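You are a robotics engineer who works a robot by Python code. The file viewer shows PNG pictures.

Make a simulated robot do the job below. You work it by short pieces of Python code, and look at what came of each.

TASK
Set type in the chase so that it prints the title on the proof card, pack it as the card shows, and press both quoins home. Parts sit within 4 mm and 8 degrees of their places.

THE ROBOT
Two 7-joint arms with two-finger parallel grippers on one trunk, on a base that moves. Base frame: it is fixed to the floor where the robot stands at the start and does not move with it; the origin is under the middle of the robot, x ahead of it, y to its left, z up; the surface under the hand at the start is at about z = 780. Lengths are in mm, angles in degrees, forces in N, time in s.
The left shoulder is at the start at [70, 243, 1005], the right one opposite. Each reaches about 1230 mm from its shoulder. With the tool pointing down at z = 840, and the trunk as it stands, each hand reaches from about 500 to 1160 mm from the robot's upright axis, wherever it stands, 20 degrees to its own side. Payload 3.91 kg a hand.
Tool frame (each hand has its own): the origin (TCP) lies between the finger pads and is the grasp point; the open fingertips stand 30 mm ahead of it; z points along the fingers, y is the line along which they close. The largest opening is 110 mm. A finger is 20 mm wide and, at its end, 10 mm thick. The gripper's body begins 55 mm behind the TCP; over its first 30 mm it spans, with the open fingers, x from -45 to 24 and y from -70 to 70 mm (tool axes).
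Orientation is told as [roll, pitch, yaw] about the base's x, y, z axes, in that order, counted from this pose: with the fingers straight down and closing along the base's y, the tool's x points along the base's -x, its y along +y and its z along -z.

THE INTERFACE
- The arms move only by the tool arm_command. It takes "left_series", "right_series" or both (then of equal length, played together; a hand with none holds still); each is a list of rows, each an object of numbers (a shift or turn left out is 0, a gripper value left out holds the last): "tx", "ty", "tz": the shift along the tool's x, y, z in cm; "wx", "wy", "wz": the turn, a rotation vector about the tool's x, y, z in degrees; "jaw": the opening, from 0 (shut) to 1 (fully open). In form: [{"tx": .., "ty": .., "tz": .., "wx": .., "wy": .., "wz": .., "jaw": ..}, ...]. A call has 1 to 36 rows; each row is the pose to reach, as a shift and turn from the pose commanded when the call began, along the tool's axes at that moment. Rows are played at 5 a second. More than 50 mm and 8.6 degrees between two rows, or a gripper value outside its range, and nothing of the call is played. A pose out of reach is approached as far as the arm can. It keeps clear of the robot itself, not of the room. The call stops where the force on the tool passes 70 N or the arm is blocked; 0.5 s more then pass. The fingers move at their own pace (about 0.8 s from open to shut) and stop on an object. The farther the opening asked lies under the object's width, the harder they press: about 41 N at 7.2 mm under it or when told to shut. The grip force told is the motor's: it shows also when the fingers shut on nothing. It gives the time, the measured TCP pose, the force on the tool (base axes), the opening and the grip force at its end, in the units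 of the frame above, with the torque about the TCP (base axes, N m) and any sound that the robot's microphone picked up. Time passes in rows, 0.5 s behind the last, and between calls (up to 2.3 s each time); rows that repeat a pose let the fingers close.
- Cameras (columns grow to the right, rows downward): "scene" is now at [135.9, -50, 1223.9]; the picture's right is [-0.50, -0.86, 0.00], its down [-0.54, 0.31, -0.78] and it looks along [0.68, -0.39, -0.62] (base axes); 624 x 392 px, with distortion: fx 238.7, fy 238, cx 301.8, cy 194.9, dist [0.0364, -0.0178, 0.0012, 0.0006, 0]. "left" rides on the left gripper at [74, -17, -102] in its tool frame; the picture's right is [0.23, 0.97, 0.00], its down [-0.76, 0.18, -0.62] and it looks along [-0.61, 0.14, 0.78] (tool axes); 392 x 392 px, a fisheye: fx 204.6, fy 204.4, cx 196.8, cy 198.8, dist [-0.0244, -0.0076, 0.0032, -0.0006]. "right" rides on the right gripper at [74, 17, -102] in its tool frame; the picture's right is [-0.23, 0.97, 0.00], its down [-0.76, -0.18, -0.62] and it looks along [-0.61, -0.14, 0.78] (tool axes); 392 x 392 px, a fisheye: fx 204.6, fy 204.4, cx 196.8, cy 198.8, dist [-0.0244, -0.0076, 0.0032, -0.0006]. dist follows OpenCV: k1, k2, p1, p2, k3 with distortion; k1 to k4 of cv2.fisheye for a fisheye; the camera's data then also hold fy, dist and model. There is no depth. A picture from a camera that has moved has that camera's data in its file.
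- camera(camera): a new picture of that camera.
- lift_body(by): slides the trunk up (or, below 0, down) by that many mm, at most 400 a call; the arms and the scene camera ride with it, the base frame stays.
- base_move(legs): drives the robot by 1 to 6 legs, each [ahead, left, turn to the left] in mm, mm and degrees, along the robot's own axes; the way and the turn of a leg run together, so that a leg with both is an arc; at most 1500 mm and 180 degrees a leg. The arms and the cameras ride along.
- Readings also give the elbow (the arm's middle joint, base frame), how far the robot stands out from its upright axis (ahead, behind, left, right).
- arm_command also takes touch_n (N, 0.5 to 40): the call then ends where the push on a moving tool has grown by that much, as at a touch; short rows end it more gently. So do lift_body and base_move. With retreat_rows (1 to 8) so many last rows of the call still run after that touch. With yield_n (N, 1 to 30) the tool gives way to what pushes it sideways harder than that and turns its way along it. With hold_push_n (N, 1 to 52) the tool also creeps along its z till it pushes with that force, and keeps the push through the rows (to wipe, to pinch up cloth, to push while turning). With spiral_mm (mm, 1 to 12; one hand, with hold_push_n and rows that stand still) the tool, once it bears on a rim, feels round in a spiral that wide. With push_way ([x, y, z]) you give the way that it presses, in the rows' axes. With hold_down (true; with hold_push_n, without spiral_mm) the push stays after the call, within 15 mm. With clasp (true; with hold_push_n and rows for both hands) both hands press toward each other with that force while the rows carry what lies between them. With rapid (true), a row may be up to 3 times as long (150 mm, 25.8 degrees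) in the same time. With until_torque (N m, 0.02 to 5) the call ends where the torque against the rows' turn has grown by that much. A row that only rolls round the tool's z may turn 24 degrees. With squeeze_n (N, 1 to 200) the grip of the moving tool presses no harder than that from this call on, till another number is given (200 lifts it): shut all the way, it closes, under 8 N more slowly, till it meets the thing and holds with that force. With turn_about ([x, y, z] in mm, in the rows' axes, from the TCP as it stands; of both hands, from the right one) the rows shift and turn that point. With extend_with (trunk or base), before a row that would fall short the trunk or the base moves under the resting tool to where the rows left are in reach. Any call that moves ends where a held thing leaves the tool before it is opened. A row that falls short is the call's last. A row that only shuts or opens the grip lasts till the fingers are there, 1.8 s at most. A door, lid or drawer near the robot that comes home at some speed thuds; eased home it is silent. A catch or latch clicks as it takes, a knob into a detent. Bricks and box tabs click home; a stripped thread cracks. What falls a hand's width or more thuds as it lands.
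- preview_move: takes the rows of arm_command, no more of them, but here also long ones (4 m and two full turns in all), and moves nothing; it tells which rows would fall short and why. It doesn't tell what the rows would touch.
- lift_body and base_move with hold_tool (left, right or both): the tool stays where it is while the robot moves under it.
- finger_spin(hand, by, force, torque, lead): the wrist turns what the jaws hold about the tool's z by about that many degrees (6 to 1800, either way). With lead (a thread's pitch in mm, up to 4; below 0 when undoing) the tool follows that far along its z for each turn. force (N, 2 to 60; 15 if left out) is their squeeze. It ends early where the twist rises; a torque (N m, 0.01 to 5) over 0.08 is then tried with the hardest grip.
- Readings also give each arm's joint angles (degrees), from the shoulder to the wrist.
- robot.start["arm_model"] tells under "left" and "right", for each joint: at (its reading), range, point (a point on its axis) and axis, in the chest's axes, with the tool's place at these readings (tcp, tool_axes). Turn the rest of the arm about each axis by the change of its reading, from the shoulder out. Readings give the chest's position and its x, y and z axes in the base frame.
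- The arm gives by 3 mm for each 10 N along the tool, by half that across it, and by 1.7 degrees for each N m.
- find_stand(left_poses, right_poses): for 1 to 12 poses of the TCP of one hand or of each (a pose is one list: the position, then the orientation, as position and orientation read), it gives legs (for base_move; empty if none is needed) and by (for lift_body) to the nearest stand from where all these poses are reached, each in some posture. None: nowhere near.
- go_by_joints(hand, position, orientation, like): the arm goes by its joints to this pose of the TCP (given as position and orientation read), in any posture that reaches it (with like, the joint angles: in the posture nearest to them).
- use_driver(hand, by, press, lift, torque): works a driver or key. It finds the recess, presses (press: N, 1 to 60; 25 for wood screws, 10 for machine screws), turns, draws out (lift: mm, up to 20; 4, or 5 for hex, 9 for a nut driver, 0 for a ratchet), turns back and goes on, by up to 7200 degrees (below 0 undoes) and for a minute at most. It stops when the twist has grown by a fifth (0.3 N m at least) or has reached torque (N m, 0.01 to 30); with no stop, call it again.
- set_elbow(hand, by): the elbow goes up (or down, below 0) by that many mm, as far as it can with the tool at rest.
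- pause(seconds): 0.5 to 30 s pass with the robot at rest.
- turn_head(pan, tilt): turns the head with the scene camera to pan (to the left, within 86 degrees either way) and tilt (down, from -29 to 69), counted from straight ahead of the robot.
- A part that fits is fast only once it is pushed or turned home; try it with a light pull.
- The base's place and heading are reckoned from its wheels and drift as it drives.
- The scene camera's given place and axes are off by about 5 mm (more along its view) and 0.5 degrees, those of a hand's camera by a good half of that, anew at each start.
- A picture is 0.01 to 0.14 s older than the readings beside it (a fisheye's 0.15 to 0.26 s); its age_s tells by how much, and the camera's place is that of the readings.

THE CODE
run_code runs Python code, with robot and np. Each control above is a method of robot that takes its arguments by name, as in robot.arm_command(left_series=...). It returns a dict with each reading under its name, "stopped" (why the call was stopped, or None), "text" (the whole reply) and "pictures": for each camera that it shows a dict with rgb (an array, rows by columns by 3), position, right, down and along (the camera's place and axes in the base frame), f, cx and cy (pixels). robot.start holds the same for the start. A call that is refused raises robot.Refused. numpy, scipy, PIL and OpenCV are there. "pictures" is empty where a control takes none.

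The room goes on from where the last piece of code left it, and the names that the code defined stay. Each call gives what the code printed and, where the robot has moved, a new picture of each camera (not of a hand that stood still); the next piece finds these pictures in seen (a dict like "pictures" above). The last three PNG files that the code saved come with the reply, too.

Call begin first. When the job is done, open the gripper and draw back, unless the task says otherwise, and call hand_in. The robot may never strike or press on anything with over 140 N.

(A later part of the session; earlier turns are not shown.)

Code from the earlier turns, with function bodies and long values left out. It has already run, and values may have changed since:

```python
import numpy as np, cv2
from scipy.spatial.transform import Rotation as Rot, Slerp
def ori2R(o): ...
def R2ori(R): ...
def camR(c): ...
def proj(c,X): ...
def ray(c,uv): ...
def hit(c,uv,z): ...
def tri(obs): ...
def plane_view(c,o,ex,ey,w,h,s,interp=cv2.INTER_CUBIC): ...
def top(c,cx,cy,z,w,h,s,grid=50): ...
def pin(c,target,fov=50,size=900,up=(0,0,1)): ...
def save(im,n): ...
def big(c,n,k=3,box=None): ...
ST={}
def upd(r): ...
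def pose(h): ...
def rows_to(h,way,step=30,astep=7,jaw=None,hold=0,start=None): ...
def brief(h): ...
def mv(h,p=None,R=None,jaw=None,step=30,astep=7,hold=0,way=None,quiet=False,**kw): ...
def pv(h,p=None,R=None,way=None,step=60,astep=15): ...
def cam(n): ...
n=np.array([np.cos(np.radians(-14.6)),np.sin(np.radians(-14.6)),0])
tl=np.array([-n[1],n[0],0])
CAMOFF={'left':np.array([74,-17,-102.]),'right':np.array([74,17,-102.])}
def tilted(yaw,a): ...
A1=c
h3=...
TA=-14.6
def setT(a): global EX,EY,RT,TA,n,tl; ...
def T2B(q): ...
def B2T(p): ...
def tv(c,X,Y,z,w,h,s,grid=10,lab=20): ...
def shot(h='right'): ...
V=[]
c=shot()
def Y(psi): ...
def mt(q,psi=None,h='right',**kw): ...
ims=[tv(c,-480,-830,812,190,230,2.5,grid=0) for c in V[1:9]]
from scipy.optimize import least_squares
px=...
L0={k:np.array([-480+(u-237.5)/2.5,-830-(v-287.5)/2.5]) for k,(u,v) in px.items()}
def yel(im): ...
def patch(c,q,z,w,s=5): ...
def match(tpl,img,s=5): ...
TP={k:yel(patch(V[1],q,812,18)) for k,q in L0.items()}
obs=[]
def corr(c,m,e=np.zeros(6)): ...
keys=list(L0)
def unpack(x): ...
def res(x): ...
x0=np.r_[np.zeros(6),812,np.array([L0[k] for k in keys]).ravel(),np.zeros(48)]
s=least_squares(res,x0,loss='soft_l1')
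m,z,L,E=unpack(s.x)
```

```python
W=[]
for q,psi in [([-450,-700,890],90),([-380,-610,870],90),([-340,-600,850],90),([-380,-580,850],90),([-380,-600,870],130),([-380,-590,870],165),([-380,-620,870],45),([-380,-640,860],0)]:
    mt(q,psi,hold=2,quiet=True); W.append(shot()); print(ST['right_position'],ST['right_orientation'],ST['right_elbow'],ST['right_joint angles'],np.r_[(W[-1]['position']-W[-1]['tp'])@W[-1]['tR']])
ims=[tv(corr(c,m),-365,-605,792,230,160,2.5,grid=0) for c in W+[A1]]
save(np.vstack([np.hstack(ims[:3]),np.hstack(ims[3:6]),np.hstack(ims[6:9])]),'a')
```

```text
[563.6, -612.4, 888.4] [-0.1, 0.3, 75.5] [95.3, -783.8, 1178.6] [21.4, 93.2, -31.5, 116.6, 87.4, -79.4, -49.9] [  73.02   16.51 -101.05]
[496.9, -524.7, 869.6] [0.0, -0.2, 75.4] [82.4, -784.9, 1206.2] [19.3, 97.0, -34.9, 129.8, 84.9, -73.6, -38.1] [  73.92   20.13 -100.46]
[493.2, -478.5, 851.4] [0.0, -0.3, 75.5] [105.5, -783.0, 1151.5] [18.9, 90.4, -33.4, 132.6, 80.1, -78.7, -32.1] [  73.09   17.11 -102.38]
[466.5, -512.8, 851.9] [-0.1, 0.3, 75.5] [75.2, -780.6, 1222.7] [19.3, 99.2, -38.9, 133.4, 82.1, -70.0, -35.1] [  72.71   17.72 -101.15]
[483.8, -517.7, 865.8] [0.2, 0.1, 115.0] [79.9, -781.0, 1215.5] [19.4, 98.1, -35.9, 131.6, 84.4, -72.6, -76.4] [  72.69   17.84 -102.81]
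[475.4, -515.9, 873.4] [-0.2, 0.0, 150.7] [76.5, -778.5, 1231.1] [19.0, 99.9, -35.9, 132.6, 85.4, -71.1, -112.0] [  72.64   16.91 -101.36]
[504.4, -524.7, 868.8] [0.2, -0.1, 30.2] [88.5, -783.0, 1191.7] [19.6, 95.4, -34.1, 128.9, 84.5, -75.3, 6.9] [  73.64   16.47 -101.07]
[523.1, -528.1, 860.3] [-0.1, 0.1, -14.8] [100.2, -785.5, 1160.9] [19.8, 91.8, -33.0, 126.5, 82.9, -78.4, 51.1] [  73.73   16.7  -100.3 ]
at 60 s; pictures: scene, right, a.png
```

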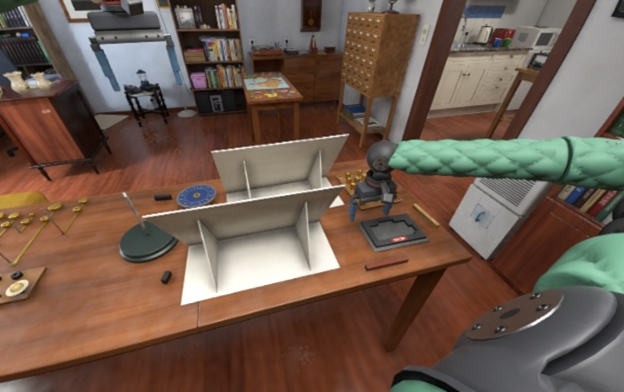

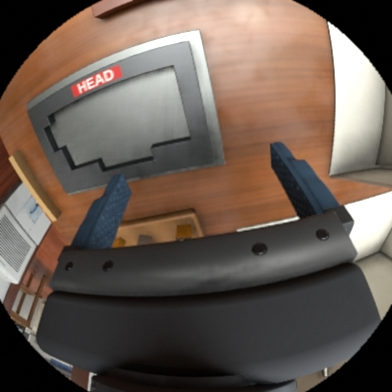

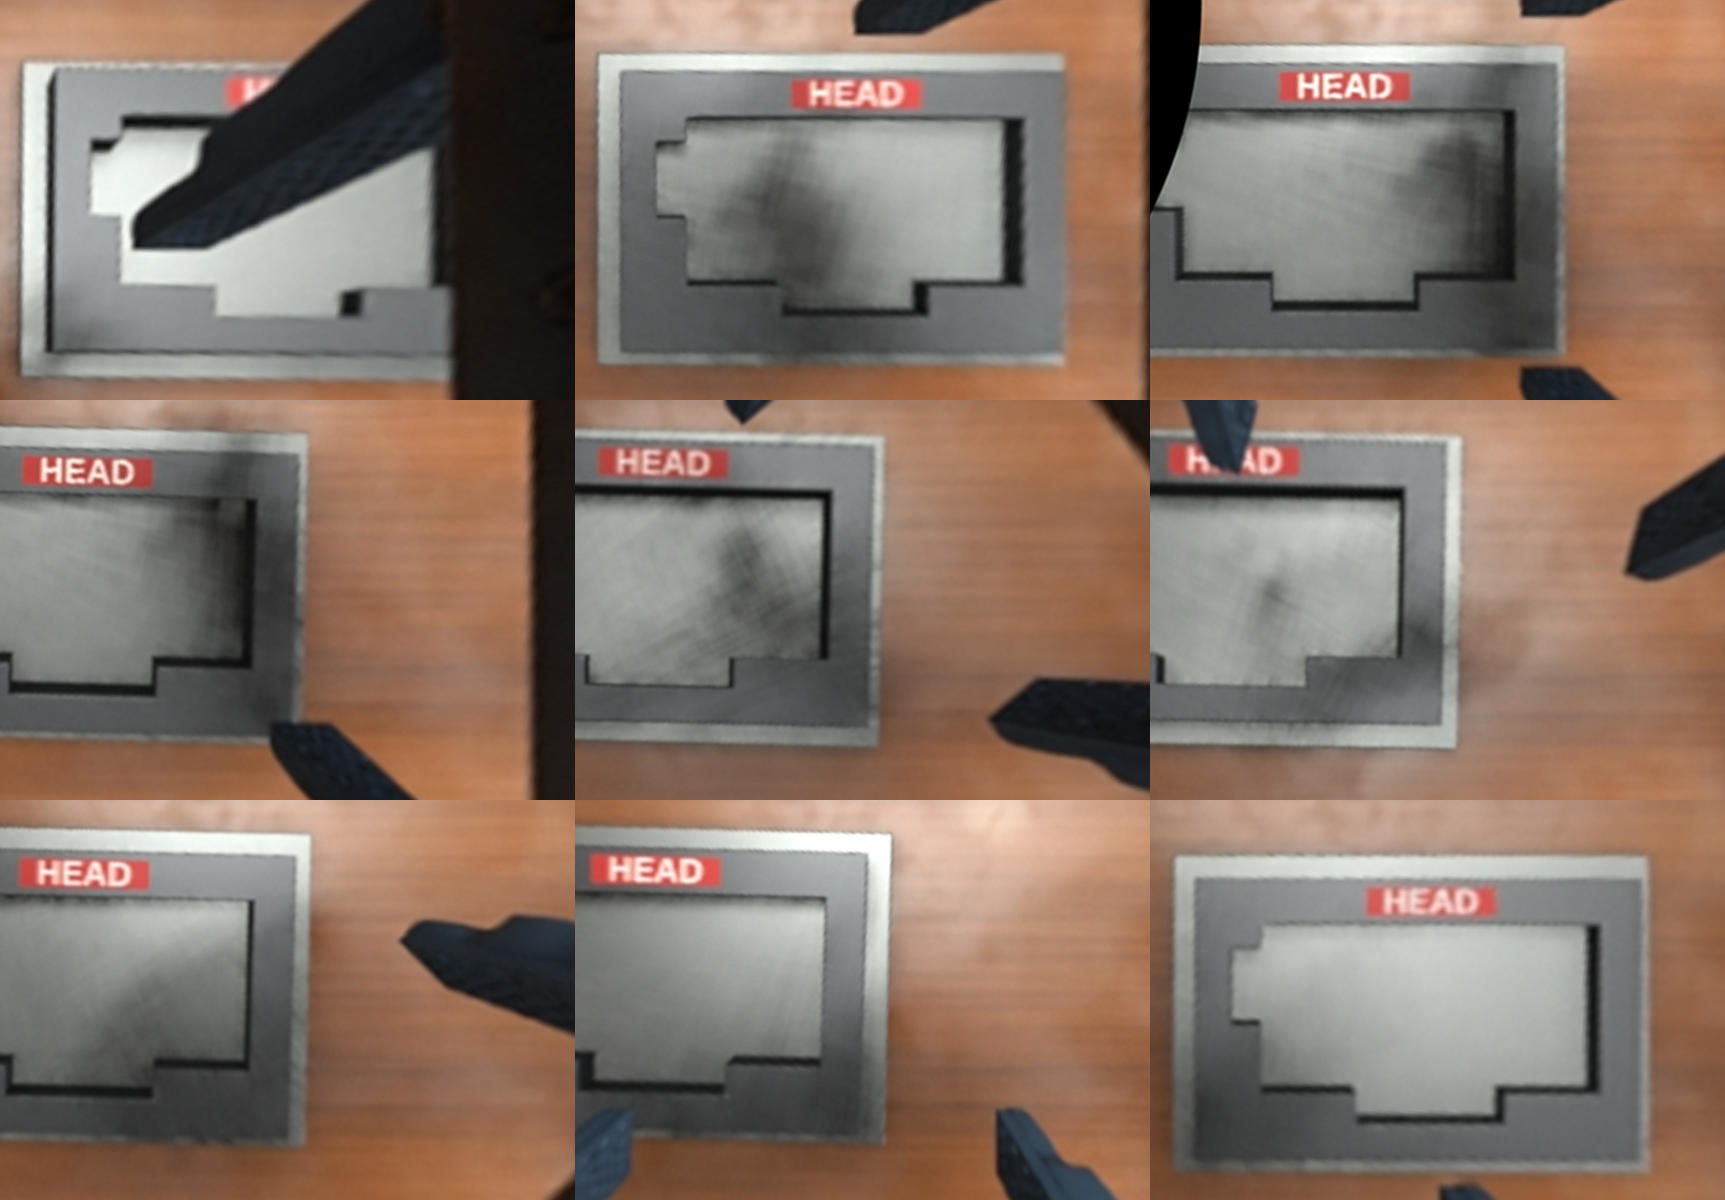

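```python
save(np.hstack([cv2.resize(W[i]['rgb'],None,fx=1.6,fy=1.6,interpolation=cv2.INTER_CUBIC) for i in (1,2,3)]),'a')
mt([-440,-650,930],0,hold=2)
r=upd(robot.pause(seconds=3)); brief('right'); print(ST['robot x, y, heading'])
c=shot(); Z1=c
save(np.hstack([tv(corr(A1,m),-420,-640,790,400,330,2,grid=50,lab=50),tv(corr(c,m),-420,-640,790,400,330,2,grid=50,lab=50)]),'b')
```

```text
t=61.1 right p=[518.0, -590.2, 928.0] o=[-0.2, 0.1, -14.5] F=[0.1, 0.5, 0.2] M=[0.01, 0.01, 0.01] w=109.8 gf=0.1 el=[62.9, -774.3, 1246.9] j=[24.2, 101.2, -34.7, 123.5, 92.6, -75.9, 42.2] stop=None
   >> right joints allow a turn about the tool's z of: [130.0, -210.0]
t=64.1 right p=[517.8, -589.9, 928.2] o=[-0.2, 0.1, -14.5] F=[-0.5, -0.4, -0.8] M=[0.02, 0.02, -0.01] w=109.8 gf=0.0 el=[62.9, -774.3, 1246.9] j=[24.2, 101.2, -34.7, 123.5, 92.6, -75.9, 42.3] stop=None
[2.9, -0.0, -0.0]
at 64 s; pictures: scene, right, a.png, b.png
```

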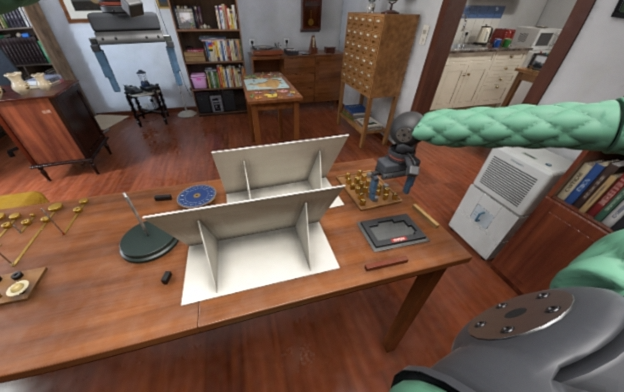

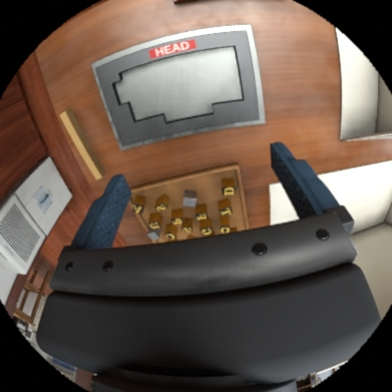

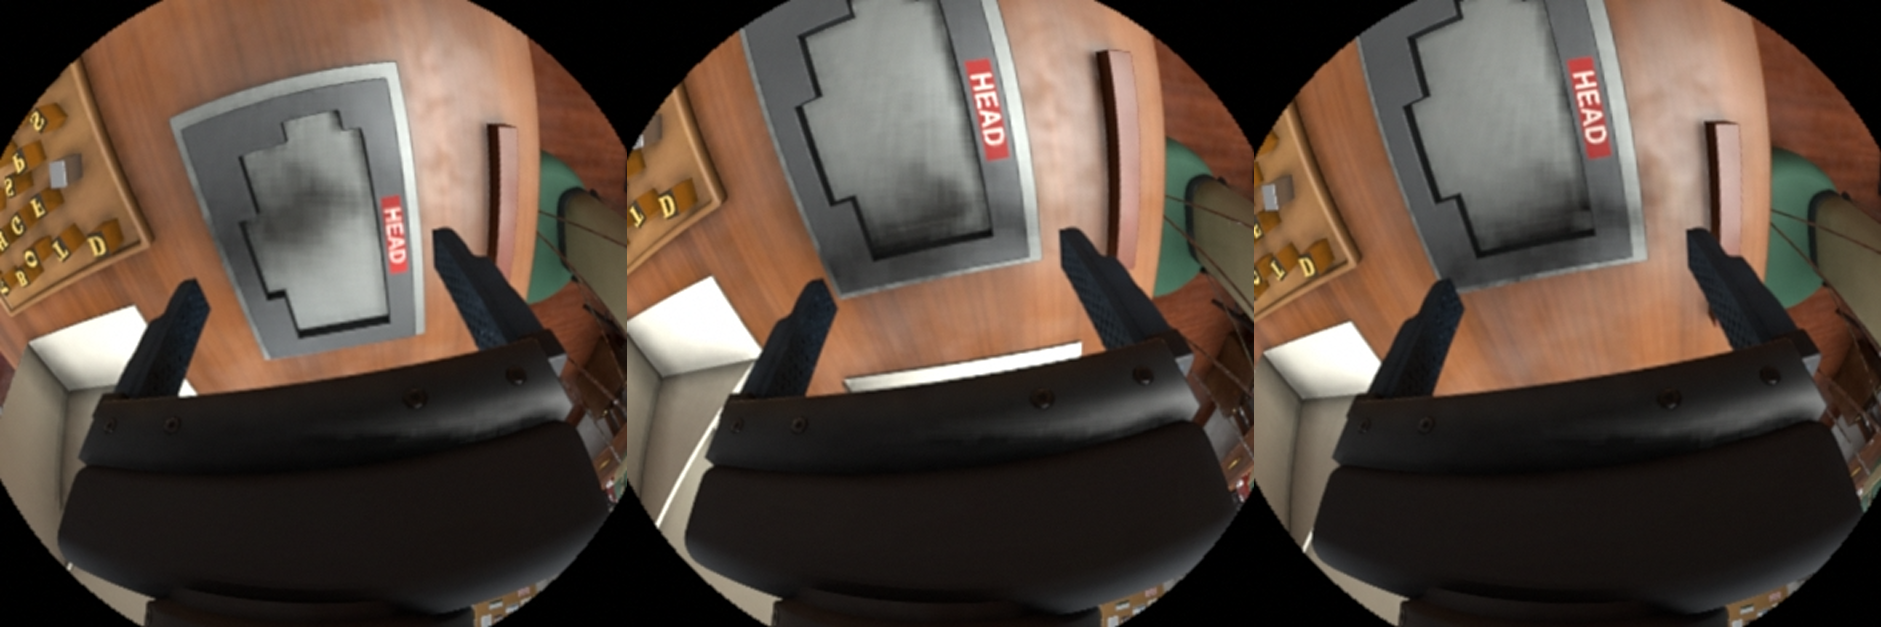

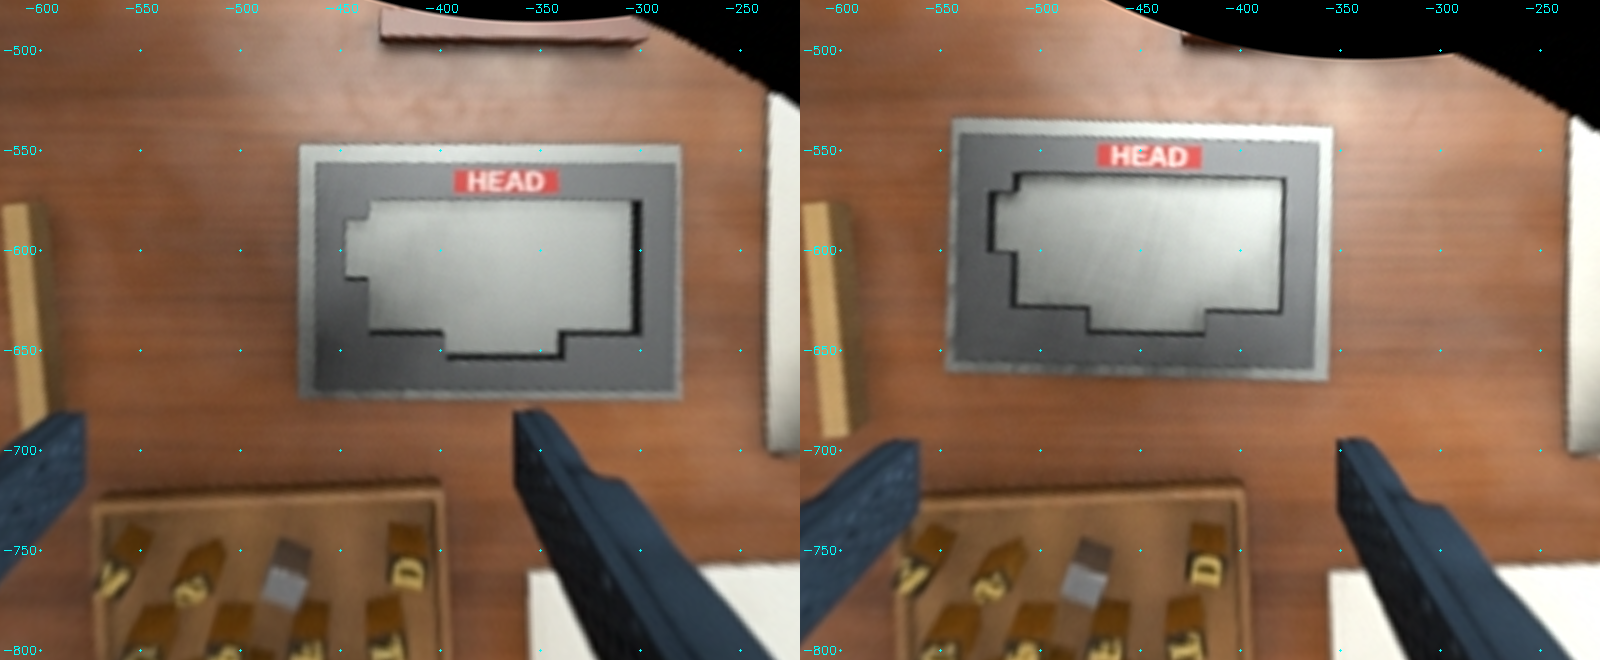

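```python
G={}
mt([-445,-600,850],0,hold=1)
for w in (110,60,30,18,0):
    mv('right',jaw=w,hold=5,quiet=True); G[w]=shot(); print(w,ST['right_grip_width'],ST['right_position'])
save(np.hstack([cv2.resize(G[w]['rgb'][110:250,170:300],None,fx=5,fy=5,interpolation=cv2.INTER_CUBIC) for w in (30,18,0)]),'a')
mt([-300,-600,850],90,hold=1) if False else None
mt([-420,-695,850],90,hold=1)
mt([-420,-695,822],90,hold=2)
```

```text
t=65.6 right p=[469.2, -581.3, 852.1] o=[0.0, -0.2, -14.6] F=[-0.6, -0.5, 0.6] M=[-0.01, 0.01, 0.01] w=109.8 gf=0.1 el=[54.0, -775.2, 1269.8] j=[21.0, 104.6, -44.0, 127.8, 86.8, -63.6, 45.3] stop=None
   >> right joints allow a turn about the tool's z of: [120.0, -210.0]
110 109.8 [469.2, -581.2, 852.4]
60 60.1 [469.4, -581.8, 853.8]
30 30.1 [469.2, -581.4, 854.0]
18 17.8 [469.6, -582.5, 851.9]
0 0.1 [468.3, -581.3, 851.7]
t=76.6 right p=[566.8, -581.7, 848.6] o=[0.0, 0.1, 75.6] F=[0.2, 0.5, -0.5] M=[-0.01, 0.01, 0.02] w=0.1 gf=32.5 el=[109.4, -784.0, 1135.5] j=[21.9, 88.8, -33.8, 117.8, 82.9, -79.7, -46.5] stop=None
   >> right joints allow a turn about the tool's z of: [220.0, -120.0]
t=77.4 right p=[567.3, -581.8, 820.6] o=[0.0, 0.1, 75.3] F=[0.2, 0.3, 0.0] M=[-0.01, 0.01, 0.0] w=0.1 gf=32.0 el=[113.3, -779.7, 1123.8] j=[20.6, 87.6, -34.8, 117.0, 81.0, -78.1, -46.3] stop=None
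   >> right joints allow a turn about the tool's z of: [220.0, -120.0]
at 77 s; pictures: scene, right, a.png
```

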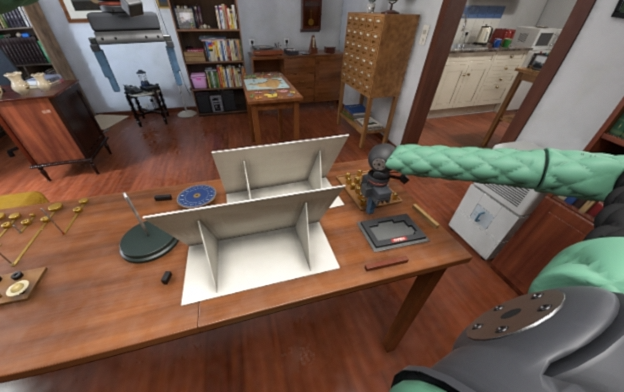

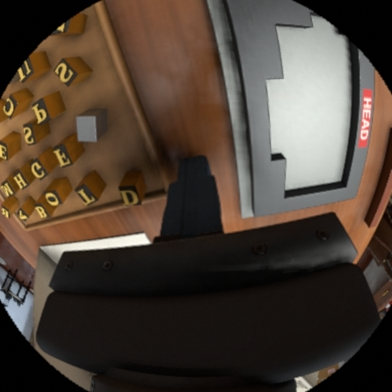

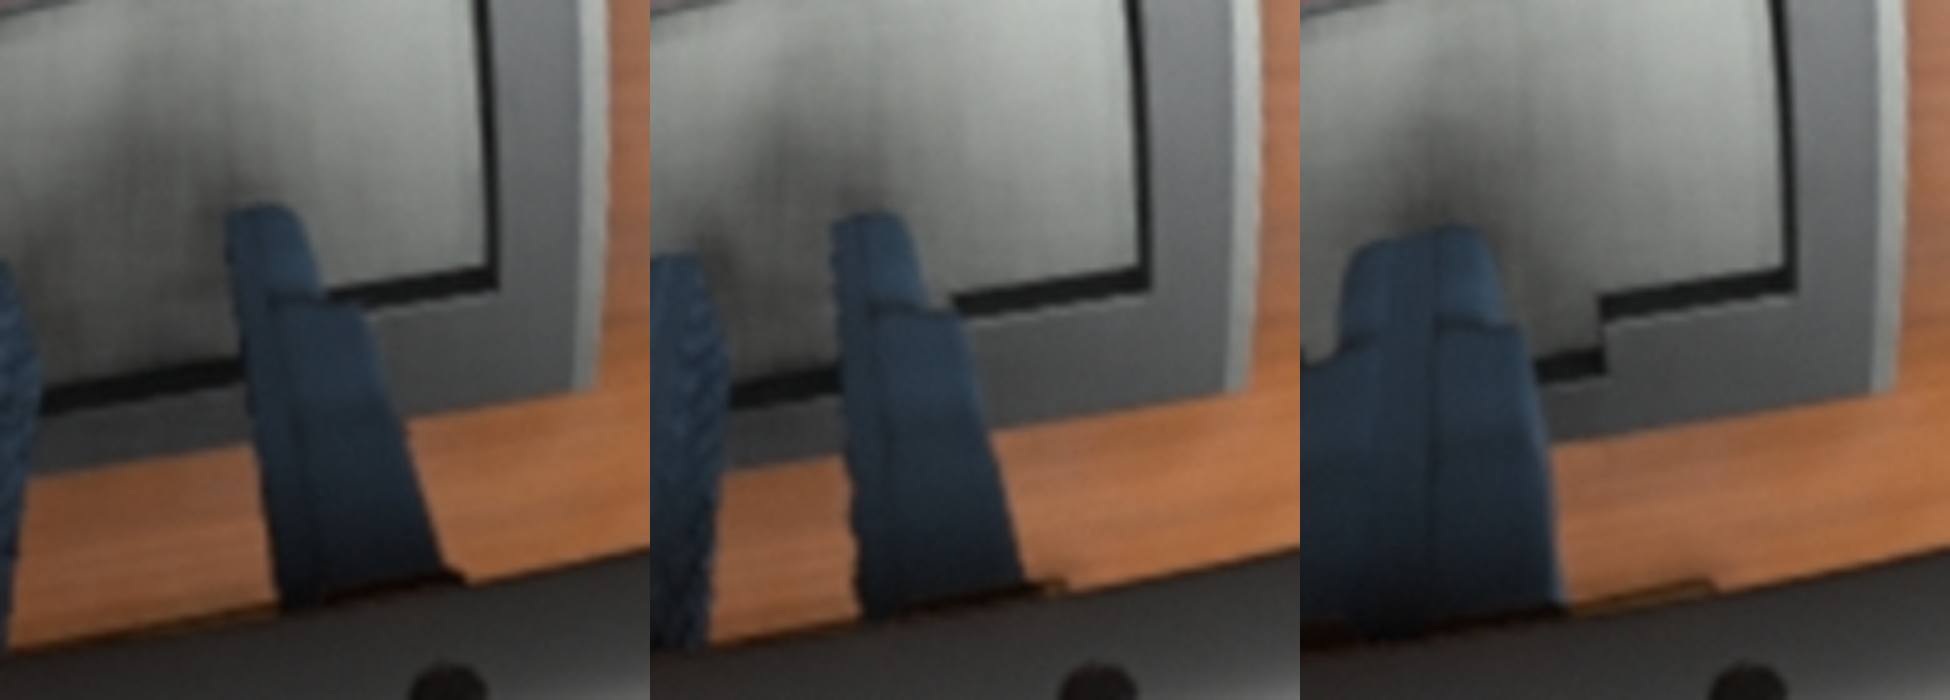

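```python
p,R=pose('right')
r=mv('right',p+[0,0,-20],step=1.0,touch_n=3)
r=upd(robot.pause(seconds=0.6)); brief('right'); TT=shot(); print(TT['position'])
mv('right',pose('right')[0]+[0,0,40],hold=1)
def toolview(c,xp,m):
    c=corr(c,m); c0=c
    return c
# finger pictures in the tool frame (plane x=+10)
def tcam(c,m,h='right'):
    Rn=np.array([[-0.23,0.97,0],[-0.76,-0.18,-0.62],[-0.61,-0.14,0.78]]).T
    d=dict(c); Rc=RC[h]; d['position']=CAMOFF[h]+Rc@m[:3]; d['right'],d['down'],d['along']=(Rc@Rot.from_rotvec(np.radians(m[3:6])).as_matrix()).T; return d
RC={}
RC['right']=Rot.from_matrix([c['tR'].T@camR(c) for c in V[1:]+W+list(G.values())]).mean().as_matrix(); print(RC['right'].round(4))
print(np.mean([(c['position']-c['tp'])@c['tR'] for c in V[1:]+W+list(G.values())],0))
ims=[]
for w in (30,18,0):
    im=plane_view(tcam(G[w],m),[10,0,10],[0,1,0],[0,0,1],70,70,9).copy()
    for y in range(-30,31,5):
        for z in range(-20,41,5): cv2.circle(im,(int(315+y*9),int(315+(z-10)*9)),3 if (y==0 or z==30) else 1,(255,255,0),-1)
    ims.append(im)
save(np.hstack(ims),'a')
```

```text
t=80.9 right p=[567.1, -582.1, 810.5] o=[0.0, 0.1, 75.3] F=[-0.1, -0.7, -0.1] M=[-0.02, 0.0, 0.0] w=0.1 gf=32.0 el=[116.0, -780.3, 1121.8] j=[20.1, 87.1, -35.2, 116.5, 80.3, -77.5, -46.5] stop=stopped in row 15 (right hand): the force on the tool changed by as much as was asked; the commanded pose now lies on the row's line, as far along as the tool got
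   >> right joints allow a turn about the tool's z of: [220.0, -120.0] | stopped in row 15 (right hand): the force on the tool changed by as much as was asked; the commanded pose now lies on the row's line, as far along as the tool got
t=81.5 right p=[567.1, -582.0, 810.5] o=[0.0, 0.1, 75.3] F=[-0.2, 0.1, 0.5] M=[0.0, 0.04, 0.01] w=0.1 gf=31.3 el=[116.0, -780.3, 1121.8] j=[20.1, 87.1, -35.2, 116.5, 80.3, -77.5, -46.5] stop=None
[ 531.7 -650.2  911.6]
t=82.5 right p=[567.7, -585.1, 849.4] o=[0.0, 0.1, 75.3] F=[-0.4, 0.1, 0.0] M=[-0.02, -0.01, -0.02] w=0.1 gf=31.5 el=[108.8, -782.7, 1135.9] j=[21.7, 88.9, -33.6, 117.5, 83.2, -79.8, -46.8] stop=None
   >> right joints allow a turn about the tool's z of: [220.0, -120.0]
[[-0.23 -0.76 -0.61]
 [ 0.97 -0.18 -0.14]
 [-0.   -0.62  0.78]]
[  73.7    17.28 -101.17]
at 82 s; pictures: scene, right, a.png
```

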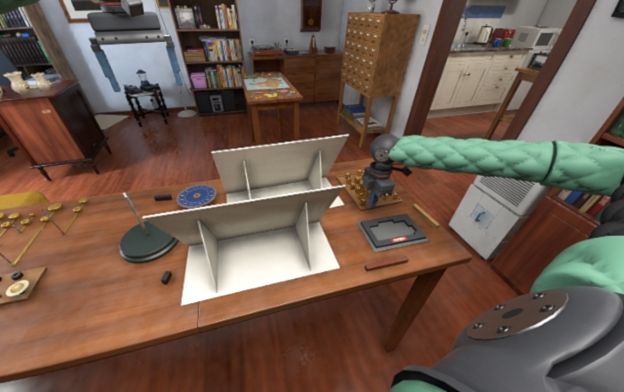

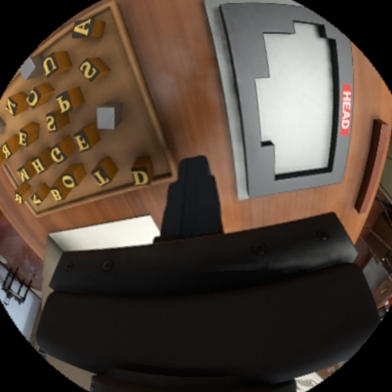

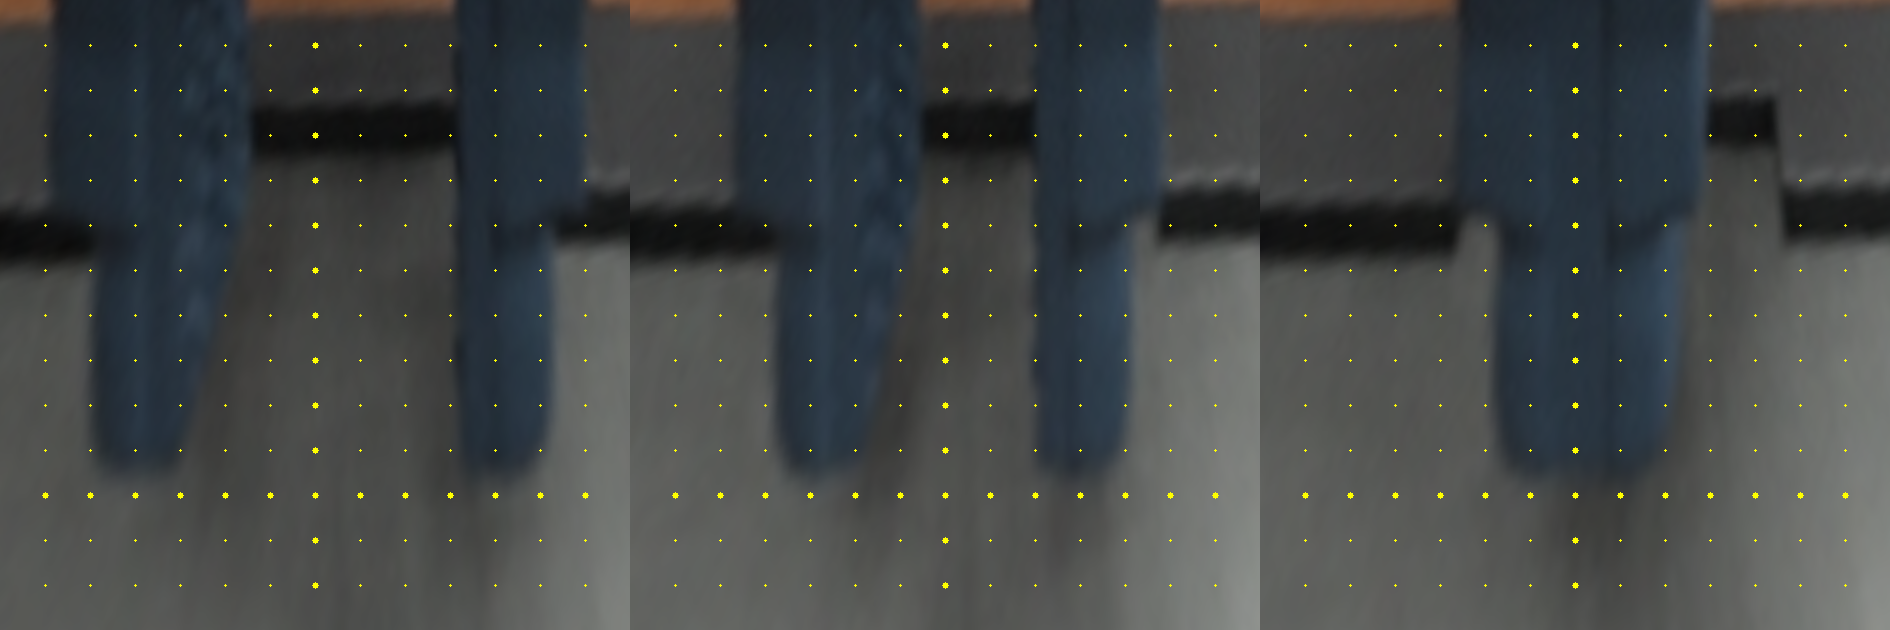

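```python
save(tv(corr(G[110],m),-448,-598,790,210,140,7,grid=10,lab=10),'a')
save(tv(corr(W[7],m),-448,-598,790,210,140,7,grid=10,lab=10),'b')
```

```text
at 82 s; pictures: a.png, b.png
```

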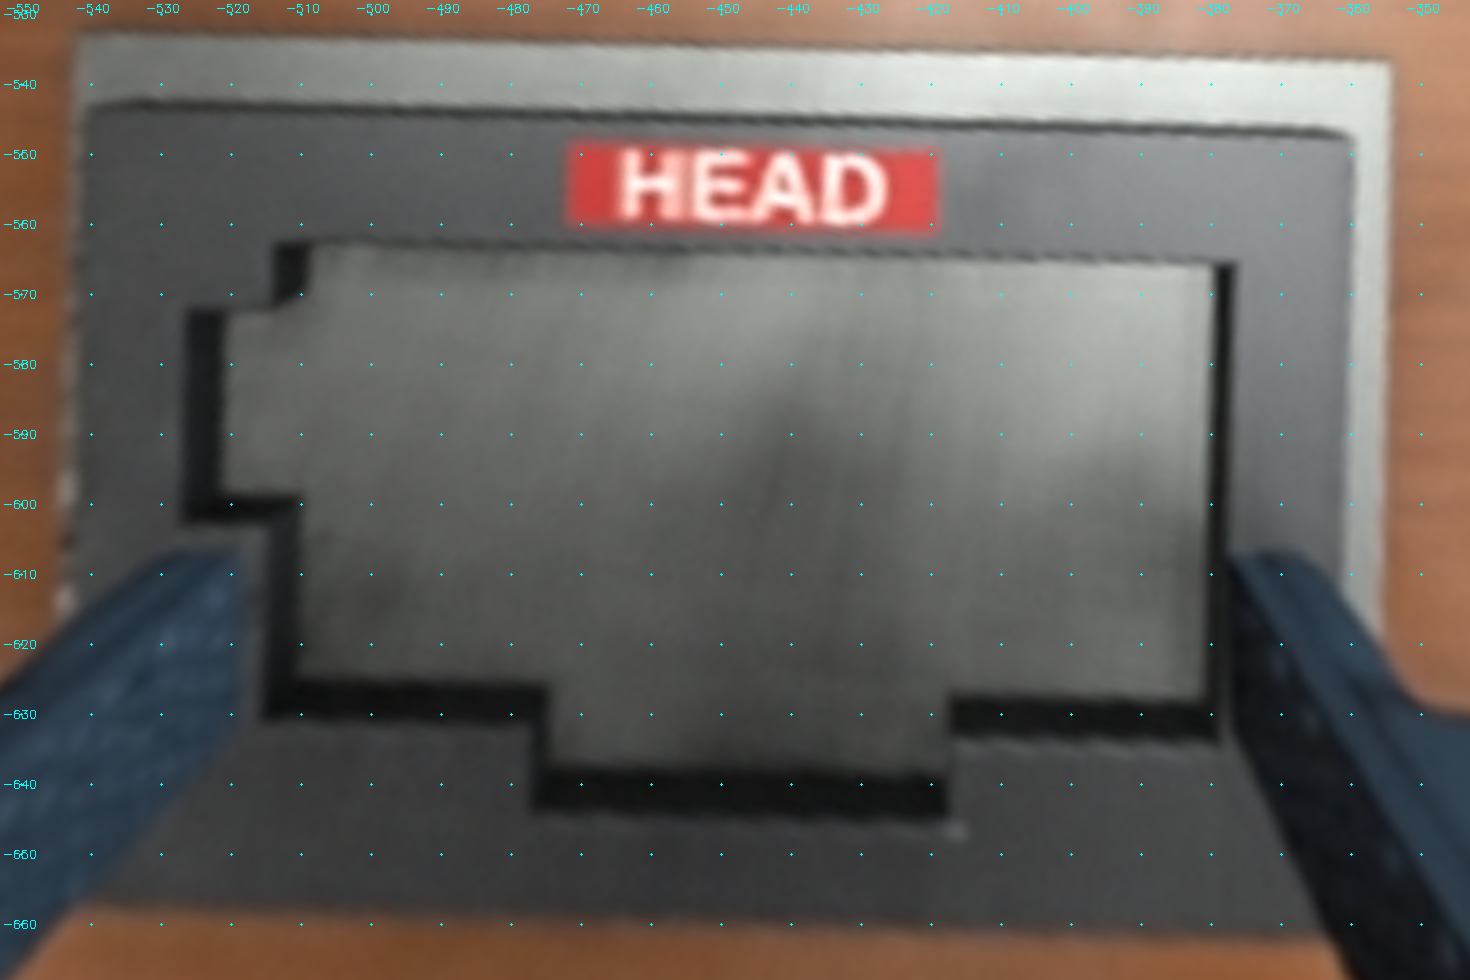

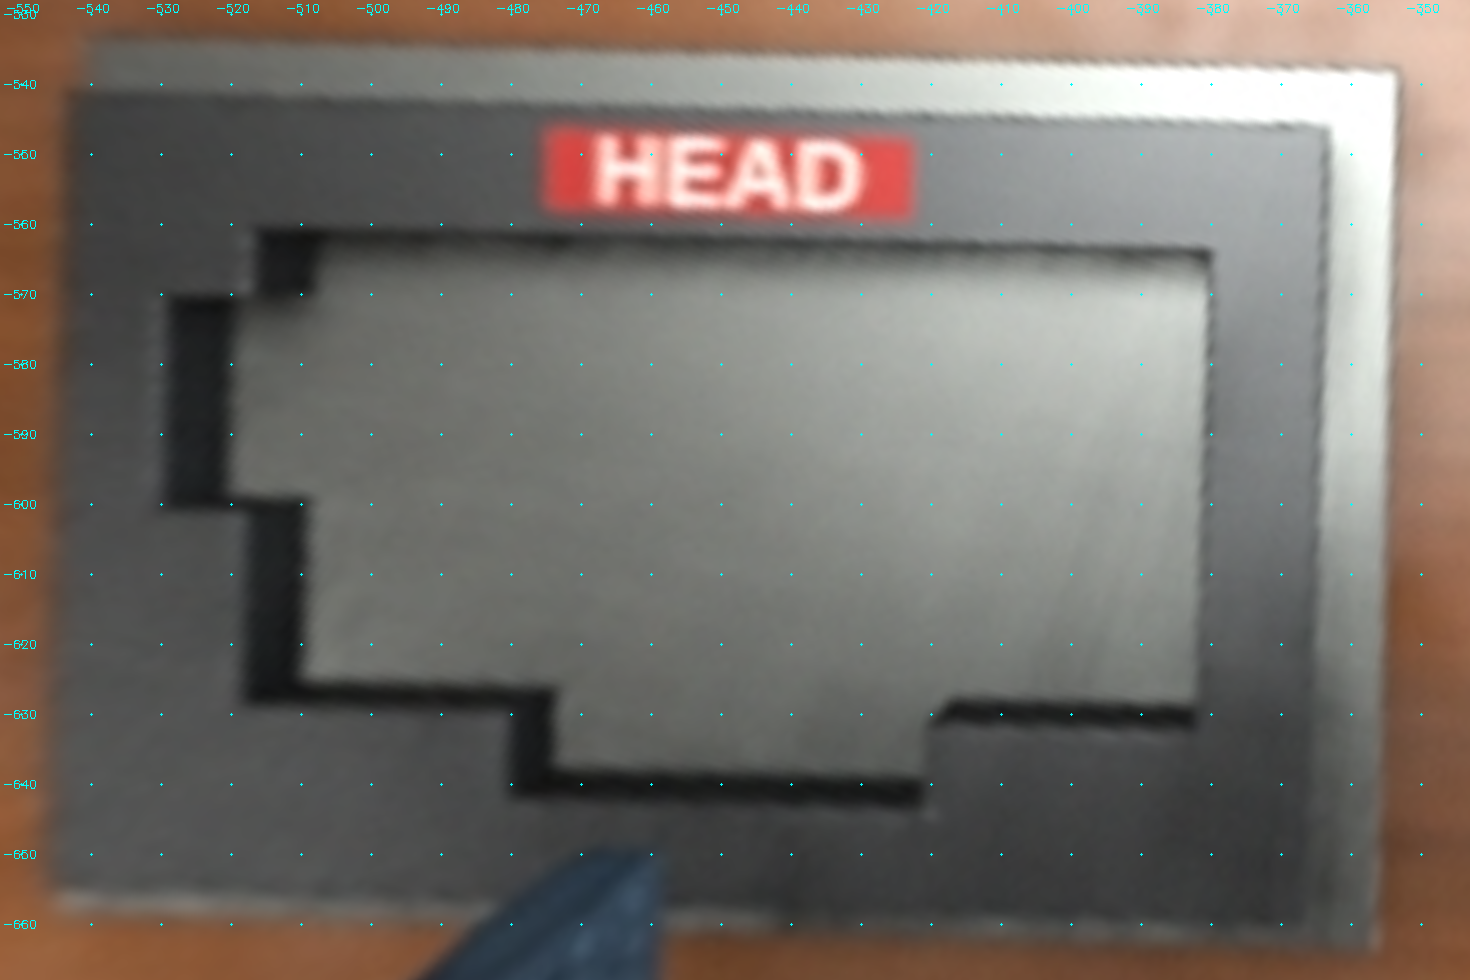

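```python
h4=r'''
from scipy.optimize import least_squares
from scipy.ndimage import map_coordinates, gaussian_filter1d
def corr(c,m,e=np.zeros(6)):
    c=dict(c); Rc=camR(c)
    pos=c['position']+Rc@m[:3]; Rc=Rc@Rot.from_rotvec(np.radians(m[3:6])).as_matrix()
    Re=Rot.from_rotvec(np.radians(e[3:])).as_matrix(); tp=c['tp']
    pos=tp+Re@(pos-tp)+e[:3]; Rc=Re@Rc
    c['position']=pos; c['right'],c['down'],c['along']=Rc.T; return c
def tcam(c,m,h='right'):
    d=dict(c); Rc=RC[h]; d['position']=CAMOFF[h]+Rc@m[:3]; d['right'],d['down'],d['along']=(Rc@Rot.from_rotvec(np.radians(m[3:6])).as_matrix()).T; return d
def tcp_of(cc,m,h='right'):
    t=tcam(cc,m,h); R=camR(cc)@camR(t).T; return cc['position']-R@t['position'],R
def hand_mask(c,m,extra=None):
    M=np.zeros((392,392),np.uint8); t=tcam(c,m); w=c['w']/2
    cv2.fillPoly(M,[np.array([(0,245),(60,243),(200,229),(340,200),(392,190),(392,392),(0,392)],np.int32)],1)
    boxes=[]
    for s in (1,-1):
        boxes+=[((-11,11),(s*(w-1),s*(w+11)),(-5,31)),((-13,13),(s*(w-1),s*(w+17)),(-60,3))]
    for b in boxes+(extra or []):
        P_=np.array([(x,y,z) for x in b[0] for y in b[1] for z in np.linspace(*b[2],4)])
        cv2.fillConvexPoly(M,cv2.convexHull(proj(t,P_).round().astype(np.int32)),1)
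    yy,xx=np.mgrid[:392,:392]; M[np.hypot(xx-196.8,yy-198.8)>205]=1; M[:2]=1;M[-2:]=1;M[:,:2]=1;M[:,-2:]=1
    return cv2.dilate(M,np.ones((3,3),np.uint8))
def C2B(q,ch):
    q=np.asarray(q,float); a=np.radians(ch[2]); Rz=np.array([[np.cos(a),-np.sin(a),0],[np.sin(a),np.cos(a),0],[0,0,1]])
    return T2B(q@Rz.T+[ch[0],ch[1],0])
def B2C(p,ch):
    a=np.radians(ch[2]); Rz=np.array([[np.cos(a),-np.sin(a),0],[np.sin(a),np.cos(a),0],[0,0,1]])
    return (B2T(p)-[ch[0],ch[1],0])@Rz
DN=['Wd','Hd','dn','a1','a2','df','b1','b2','l1','l2','l3','l4','zt','zf','oL','oR','oT','oB']
def edges(d):
    Wd,Hd,dn,a1,a2,df,b1,b2,l1,l2,l3,l4,zt,zf,oL,oR,oT,oB=d
    # (axis,value,lo,hi,z,kind,sign): axis 0: x=value ; sign = direction (along axis) of the free side
    walls=[(1,0,-Wd,0,-1),(0,0,-Hd,0,-1),(1,-Hd,-b1,0,1),(0,-b1,-Hd-df,-Hd,-1),(1,-Hd-df,-b2,-b1,1),(0,-b2,-Hd-df,-Hd,1),(1,-Hd,-Wd,-b2,1),(0,-Wd,-Hd,-a2,1),(1,-a2,-Wd-dn,-Wd,1),(0,-Wd-dn,-a2,-a1,1),(1,-a1,-Wd-dn,-Wd,-1),(0,-Wd,-a1,0,1)]
    E=[(a,v,lo,hi,zt,'top',s) for a,v,lo,hi,s in walls]+[(a,v,lo,hi,zf,'bot',s) for a,v,lo,hi,s in walls]
    E+=[(0,-l1,l3,l4,zt,'red',1),(0,-l2,l3,l4,zt,'red',-1),(1,l3,-l2,-l1,zt,'red',-1),(1,l4,-l2,-l1,zt,'red',1)]
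    E+=[(0,oR,-oB,oT,zt,'out',1),(0,-oL,-oB,oT,zt,'out',-1),(1,oT,-oL,oR,zt,'out',1),(1,-oB,-oL,oR,zt,'out',-1)]
    return E
def meas(cc,ch,d,mask,rng=2.0,kinds=('top','bot','red','out'),skip=None):
    rgb=cc['rgb'].astype(float); g=rgb.mean(2); red=rgb[...,0]
    cp=B2C(cc['position'],ch); out=[]; ts=np.arange(-rng-1,rng+1.01,0.125)
    for ei,(a,v,lo,hi,z,kind,s) in enumerate(edges(d)):
        if kind not in kinds: continue
        wallw=(cp[a]-v)*s*(d[12]-d[13])/(cp[2]-d[13])
        if kind in('top','bot') and wallw<2.0: continue
        if kind=='out' and wallw>-0.5: continue
        if kind=='out' and wallw<-6.5: continue
        mg=2 if kind!='bot' else 7
        for t in np.arange(lo+mg,hi-mg+0.1,3 if kind!='out' else 6):
            q=np.zeros((len(ts),3)); q[:,a]=v+ts*s; q[:,1-a]=t; q[:,2]=z
            if skip is not None and skip(q[len(ts)//2],kind): continue
            uv=proj(cc,C2B(q,ch))
            if uv.min()<2 or uv.max()>389 or mask[uv[:,1].round().astype(int),uv[:,0].round().astype(int)].any(): continue
            pr=map_coordinates(red if kind=='red' else g,[uv[:,1],uv[:,0]],order=3 if False else 1)
            gr=gaussian_filter1d(pr,3,order=1,mode='nearest')*(-1 if kind in('top','red') else 1)
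            i=8+np.argmax(gr[8:-8])
            if i<=8 or i>=len(ts)-9 or gr[i]<0.8: continue
            f=i+0.5*(gr[i-1]-gr[i+1])/(gr[i-1]-2*gr[i]+gr[i+1])
            out.append((ei,np.array([np.interp(f,np.arange(len(ts)),uv[:,k]) for k in(0,1)])))
    return (np.array([o[0] for o in out],int),np.array([o[1] for o in out]).reshape(-1,2))
def eres(cc,ch,d,ms):
    E=edges(d); ei,uv=ms
    if len(ei)==0: return np.zeros(0)
    A=np.array([e[0] for e in E])[ei]; Vv=np.array([e[1] for e in E])[ei]; Z=np.array([e[4] for e in E])[ei]
    r=ray(cc,uv); P_=cc['position']+r*((Z-cc['position'][2])/r[:,2])[:,None]
    q=B2C(P_,ch); return q[np.arange(len(ei)),A]-Vv
def cv_(cc,ch,x,y,z,w,h,s,grid=5,lab=10):
    o=C2B([x,y,z],ch); ex=C2B([x+1,y,z],ch)-o; ey=C2B([x,y-1,z],ch)-o
    im=plane_view(cc,o,ex,ey,w,h,s).copy(); H,W_=im.shape[:2]
    if grid:
        xs=np.arange(np.ceil((x-w/2)/grid)*grid,x+w/2,grid); ys=np.arange(np.ceil((y-h/2)/grid)*grid,y+h/2,grid)
        for b in ys:
            v=int(round(H/2-(b-y)*s))
            if b%lab==0: cv2.putText(im,str(int(b)),(2,v+4),0,0.4,(0,255,255),1)
            for a in xs: cv2.circle(im,(int(round(W_/2+(a-x)*s)),v),1,(0,255,255),-1)
        for a in xs:
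            if a%lab==0: cv2.putText(im,str(int(a)),(int(round(W_/2+(a-x)*s))-12,12),0,0.4,(0,255,255),1)
    return im
'''
open('h4.py','w').write(h4); exec(h4)
CV=W[3:8]+[Z1,G[110],G[60],G[30],G[0],TT]
ch=np.array([-378.5,-565,-1.3]); d=np.array([132,65.5,12,9,38.5,12.3,38,96,40.5,92.5,3,15,796,784,161,16,18,94.])
mm_=m.copy(); EE=np.zeros((len(CV),6))
masks=[hand_mask(c,m) for c in CV]
for it,rng in enumerate([3,2,1.5]):
    MS=[meas(corr(c,mm_,e),ch,d,k,rng) for c,e,k in zip(CV,EE,masks)]
    d0=d.copy()
    def res2(x):
        ch_,d_,E_=x[:3],x[3:21],x[21:].reshape(-1,6)
        return np.concatenate([eres(corr(c,mm_,e),ch_,d_,ms)/0.3 for c,e,ms in zip(CV,E_,MS)]+[(d_-d0)/5,(E_[:,:3]/0.7).ravel(),(E_[:,3:]/0.12).ravel()])
    s2=least_squares(res2,np.r_[ch,d,EE.ravel()],loss='soft_l1'); ch,d,EE=s2.x[:3],s2.x[3:21],s2.x[21:].reshape(-1,6)
    nn=sum(len(x[0]) for x in MS); print([len(x[0]) for x in MS],np.median(abs(s2.fun[:nn]))*0.3)
print(ch,dict(zip(DN,d.round(2)))); print(EE)
for c,e in zip(CV,EE): print(tcp_of(corr(c,mm_,e),mm_)[0], c['tp'])
```

```text
[188, 187, 129, 231, 177, 277, 159, 152, 159, 167, 57] 0.1218789809860478
[150, 177, 134, 145, 135, 120, 139, 128, 133, 140, 36] 0.11470929968842825
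[180, 228, 164, 200, 164, 164, 152, 146, 156, 163, 78] 0.1281869234290891
[-383.25 -564.17   -1.42] {'Wd': np.float64(118.71), 'Hd': np.float64(59.36), 'dn': np.float64(10.64), 'a1': np.float64(8.64), 'a2': np.float64(35.31), 'df': np.float64(10.62), 'b1': np.float64(36.04), 'b2': np.float64(85.38), 'l1': np.float64(36.46), 'l2': np.float64(82.63), 'l3': np.float64(3.45), 'l4': np.float64(12.84), 'zt': np.float64(812.49), 'zf': np.float64(803.64), 'oL': np.float64(142.44), 'oR': np.float64(14.57), 'oT': np.float64(16.42), 'oB': np.float64(83.26)}
[[ 0.83  3.08  0.45  0.07  0.02  0.07]
 [-4.35  3.45 -0.97  0.04  0.04 -0.06]
 [-7.52  1.46 -2.66  0.13  0.04 -0.33]
 [ 0.07  0.37 -1.49  0.02  0.06  0.  ]
 [-1.49 -4.83 -0.04 -0.24  0.09  0.11]
 [-1.82  0.11 -8.65  0.07 -0.04 -0.03]
 [ 3.37 -0.79  0.54 -0.02 -0.22  0.03]
 [ 2.87 -0.49  0.32 -0.05 -0.33 -0.02]
 [ 3.02  0.13  0.54 -0.   -0.31  0.01]
 [ 3.1  -0.41  0.45  0.   -0.22 -0.05]
 [-1.98 -1.08 13.6   0.04 -0.02  0.09]]
[ 467.02 -508.25  851.56] [ 466.5 -512.8  851.9]
[ 478.28 -513.23  865.76] [ 483.8 -517.7  865.8]
[ 466.51 -513.54  870.31] [ 475.4 -515.9  873.4]
[ 505.23 -524.63  866.51] [ 504.4 -524.7  868.8]
[ 521.88 -533.19  858.58] [ 523.1 -528.1  860.3]
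[ 517.18 -589.98  920.  ] [ 517.8 -589.9  928.2]
[ 472.5  -581.69  851.87] [ 469.2 -581.2  852.4]
[ 472.67 -582.14  852.31] [ 469.4 -581.8  853.8]
[ 472.65 -581.92  852.45] [ 469.2 -581.4  854. ]
[ 472.86 -581.47  852.09] [ 468.3 -581.3  851.7]
[ 564.6  -583.93  823.13] [ 567.1 -582.   810.5]
at 82 s; pictures: none, as the robot has not moved
```

```python
h5=r'''
def eres(cc,ch,d,ms):
    E=edges(d); ei,uv=ms
    if len(ei)==0: return np.zeros(0)
    A=np.array([e[0] for e in E])[ei]; Vv=np.array([e[1] for e in E])[ei]; Z=np.array([e[4] for e in E])[ei]
    r=ray(cc,uv); cp=B2C(cc['position'],ch); rc=B2C(cc['position']+r,ch)-cp
    I=np.arange(len(ei)); da=Vv-cp[A]; dz=Z-cp[2]; L_=np.hypot(da,dz)
    return 160*(rc[I,A]*(-dz)+rc[:,2]*da)/L_     # angle off the edge's plane, as mm at 160 mm
'''
open('h5.py','w').write(h5); exec(h5)
ch=np.array([-378.5,-565,-1.3]); d=np.array([132,65.5,12,9,38.5,12.3,38,96,40.5,92.5,3,15,796,784,159,16,18,93.])
mm_=m.copy(); EE=np.zeros((len(CV),6))
for it,rng in enumerate([3,2,1.5]):
    MS=[meas(corr(c,mm_,e),ch,d,k,rng) for c,e,k in zip(CV,EE,masks)]
    d0=d.copy()
    def res2(x):
        ch_,d_,E_=x[:3],x[3:21],x[21:].reshape(-1,6)
        return np.concatenate([eres(corr(c,mm_,e),ch_,d_,ms)/0.5 for c,e,ms in zip(CV,E_,MS)]+[(d_-d0)/5,(E_[:,:3]/0.7).ravel(),(E_[:,3:]/0.12).ravel()])
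    s2=least_squares(res2,np.r_[ch,d,EE.ravel()],loss='soft_l1'); ch,d,EE=s2.x[:3],s2.x[3:21],s2.x[21:].reshape(-1,6)
    nn=sum(len(x[0]) for x in MS); print([len(x[0]) for x in MS],np.median(abs(s2.fun[:nn]))*0.5)
print(ch,{k:round(float(v),2) for k,v in zip(DN,d)}); print(EE)
for c,e in zip(CV,EE): print(tcp_of(corr(c,mm_,e),mm_)[0], c['tp'],R2ori(tcp_of(corr(c,mm_,e),mm_)[1]))
```

```text
[187, 195, 128, 254, 183, 274, 158, 151, 158, 166, 57] 0.1263156246790656
[201, 247, 164, 258, 187, 222, 160, 151, 156, 163, 47] 0.10490747542340667
[200, 256, 172, 259, 187, 218, 158, 163, 173, 163, 54] 0.10757256233208111
[-379.35 -564.49   -1.41] {'Wd': 131.23, 'Hd': 65.44, 'dn': 11.8, 'a1': 9.53, 'a2': 38.89, 'df': 11.75, 'b1': 36.98, 'b2': 94.39, 'l1': 40.32, 'l2': 91.33, 'l3': 4.01, 'l4': 14.37, 'zt': 797.31, 'zf': 787.47, 'oL': 157.42, 'oR': 16.08, 'oT': 18.27, 'oB': 91.87}
[[ 0.09  0.49  0.02  0.05  0.02  0.07]
 [ 1.37 -0.48  0.07 -0.03 -0.01 -0.02]
 [ 1.08 -0.15 -1.2  -0.02 -0.   -0.22]
 [-0.45  0.67 -0.27  0.03  0.05  0.02]
 [ 0.32  0.27  0.42 -0.1   0.01  0.09]
 [-0.34 -0.23 -1.82  0.   -0.02  0.01]
 [ 0.08 -0.49  0.23 -0.02 -0.08  0.  ]
 [-0.21 -0.29  0.02 -0.01 -0.1  -0.02]
 [-0.17  0.41  0.23  0.01 -0.07 -0.  ]
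 [-0.14 -0.1   0.12  0.02 -0.08 -0.02]
 [-0.71  0.03  0.65  0.02  0.01  0.04]]
[ 466.28 -510.83  851.12] [ 466.5 -512.8  851.9] [-0.05  0.21 75.49]
[ 483.99 -517.16  866.79] [ 483.8 -517.7  865.8] [ -0.01   0.09 115.11]
[ 475.1  -515.14  871.77] [ 475.4 -515.9  873.4] [ -0.18  -0.15 150.47]
[ 504.71 -524.32  867.73] [ 504.4 -524.7  868.8] [ 0.11 -0.14 30.33]
[ 523.69 -528.09  859.05] [ 523.1 -528.1  860.3] [ -0.27   0.09 -14.52]
[ 518.66 -590.31  926.83] [ 517.8 -589.9  928.2] [ -0.29   0.17 -14.55]
[ 469.21 -581.4   851.56] [ 469.2 -581.2  852.4] [  0.12  -0.29 -14.61]
[ 469.59 -581.94  852.01] [ 469.4 -581.8  853.8] [  0.22  -0.06 -14.56]
[ 469.45 -581.64  852.14] [ 469.2 -581.4  854. ] [  0.17  -0.49 -14.61]
[ 469.61 -581.16  851.76] [ 468.3 -581.3  851.7] [  0.24  -0.37 -14.59]
[ 565.87 -582.82  810.19] [ 567.1 -582.   810.5] [ 0.13  0.   75.47]
at 82 s; pictures: none, as the robot has not moved
```

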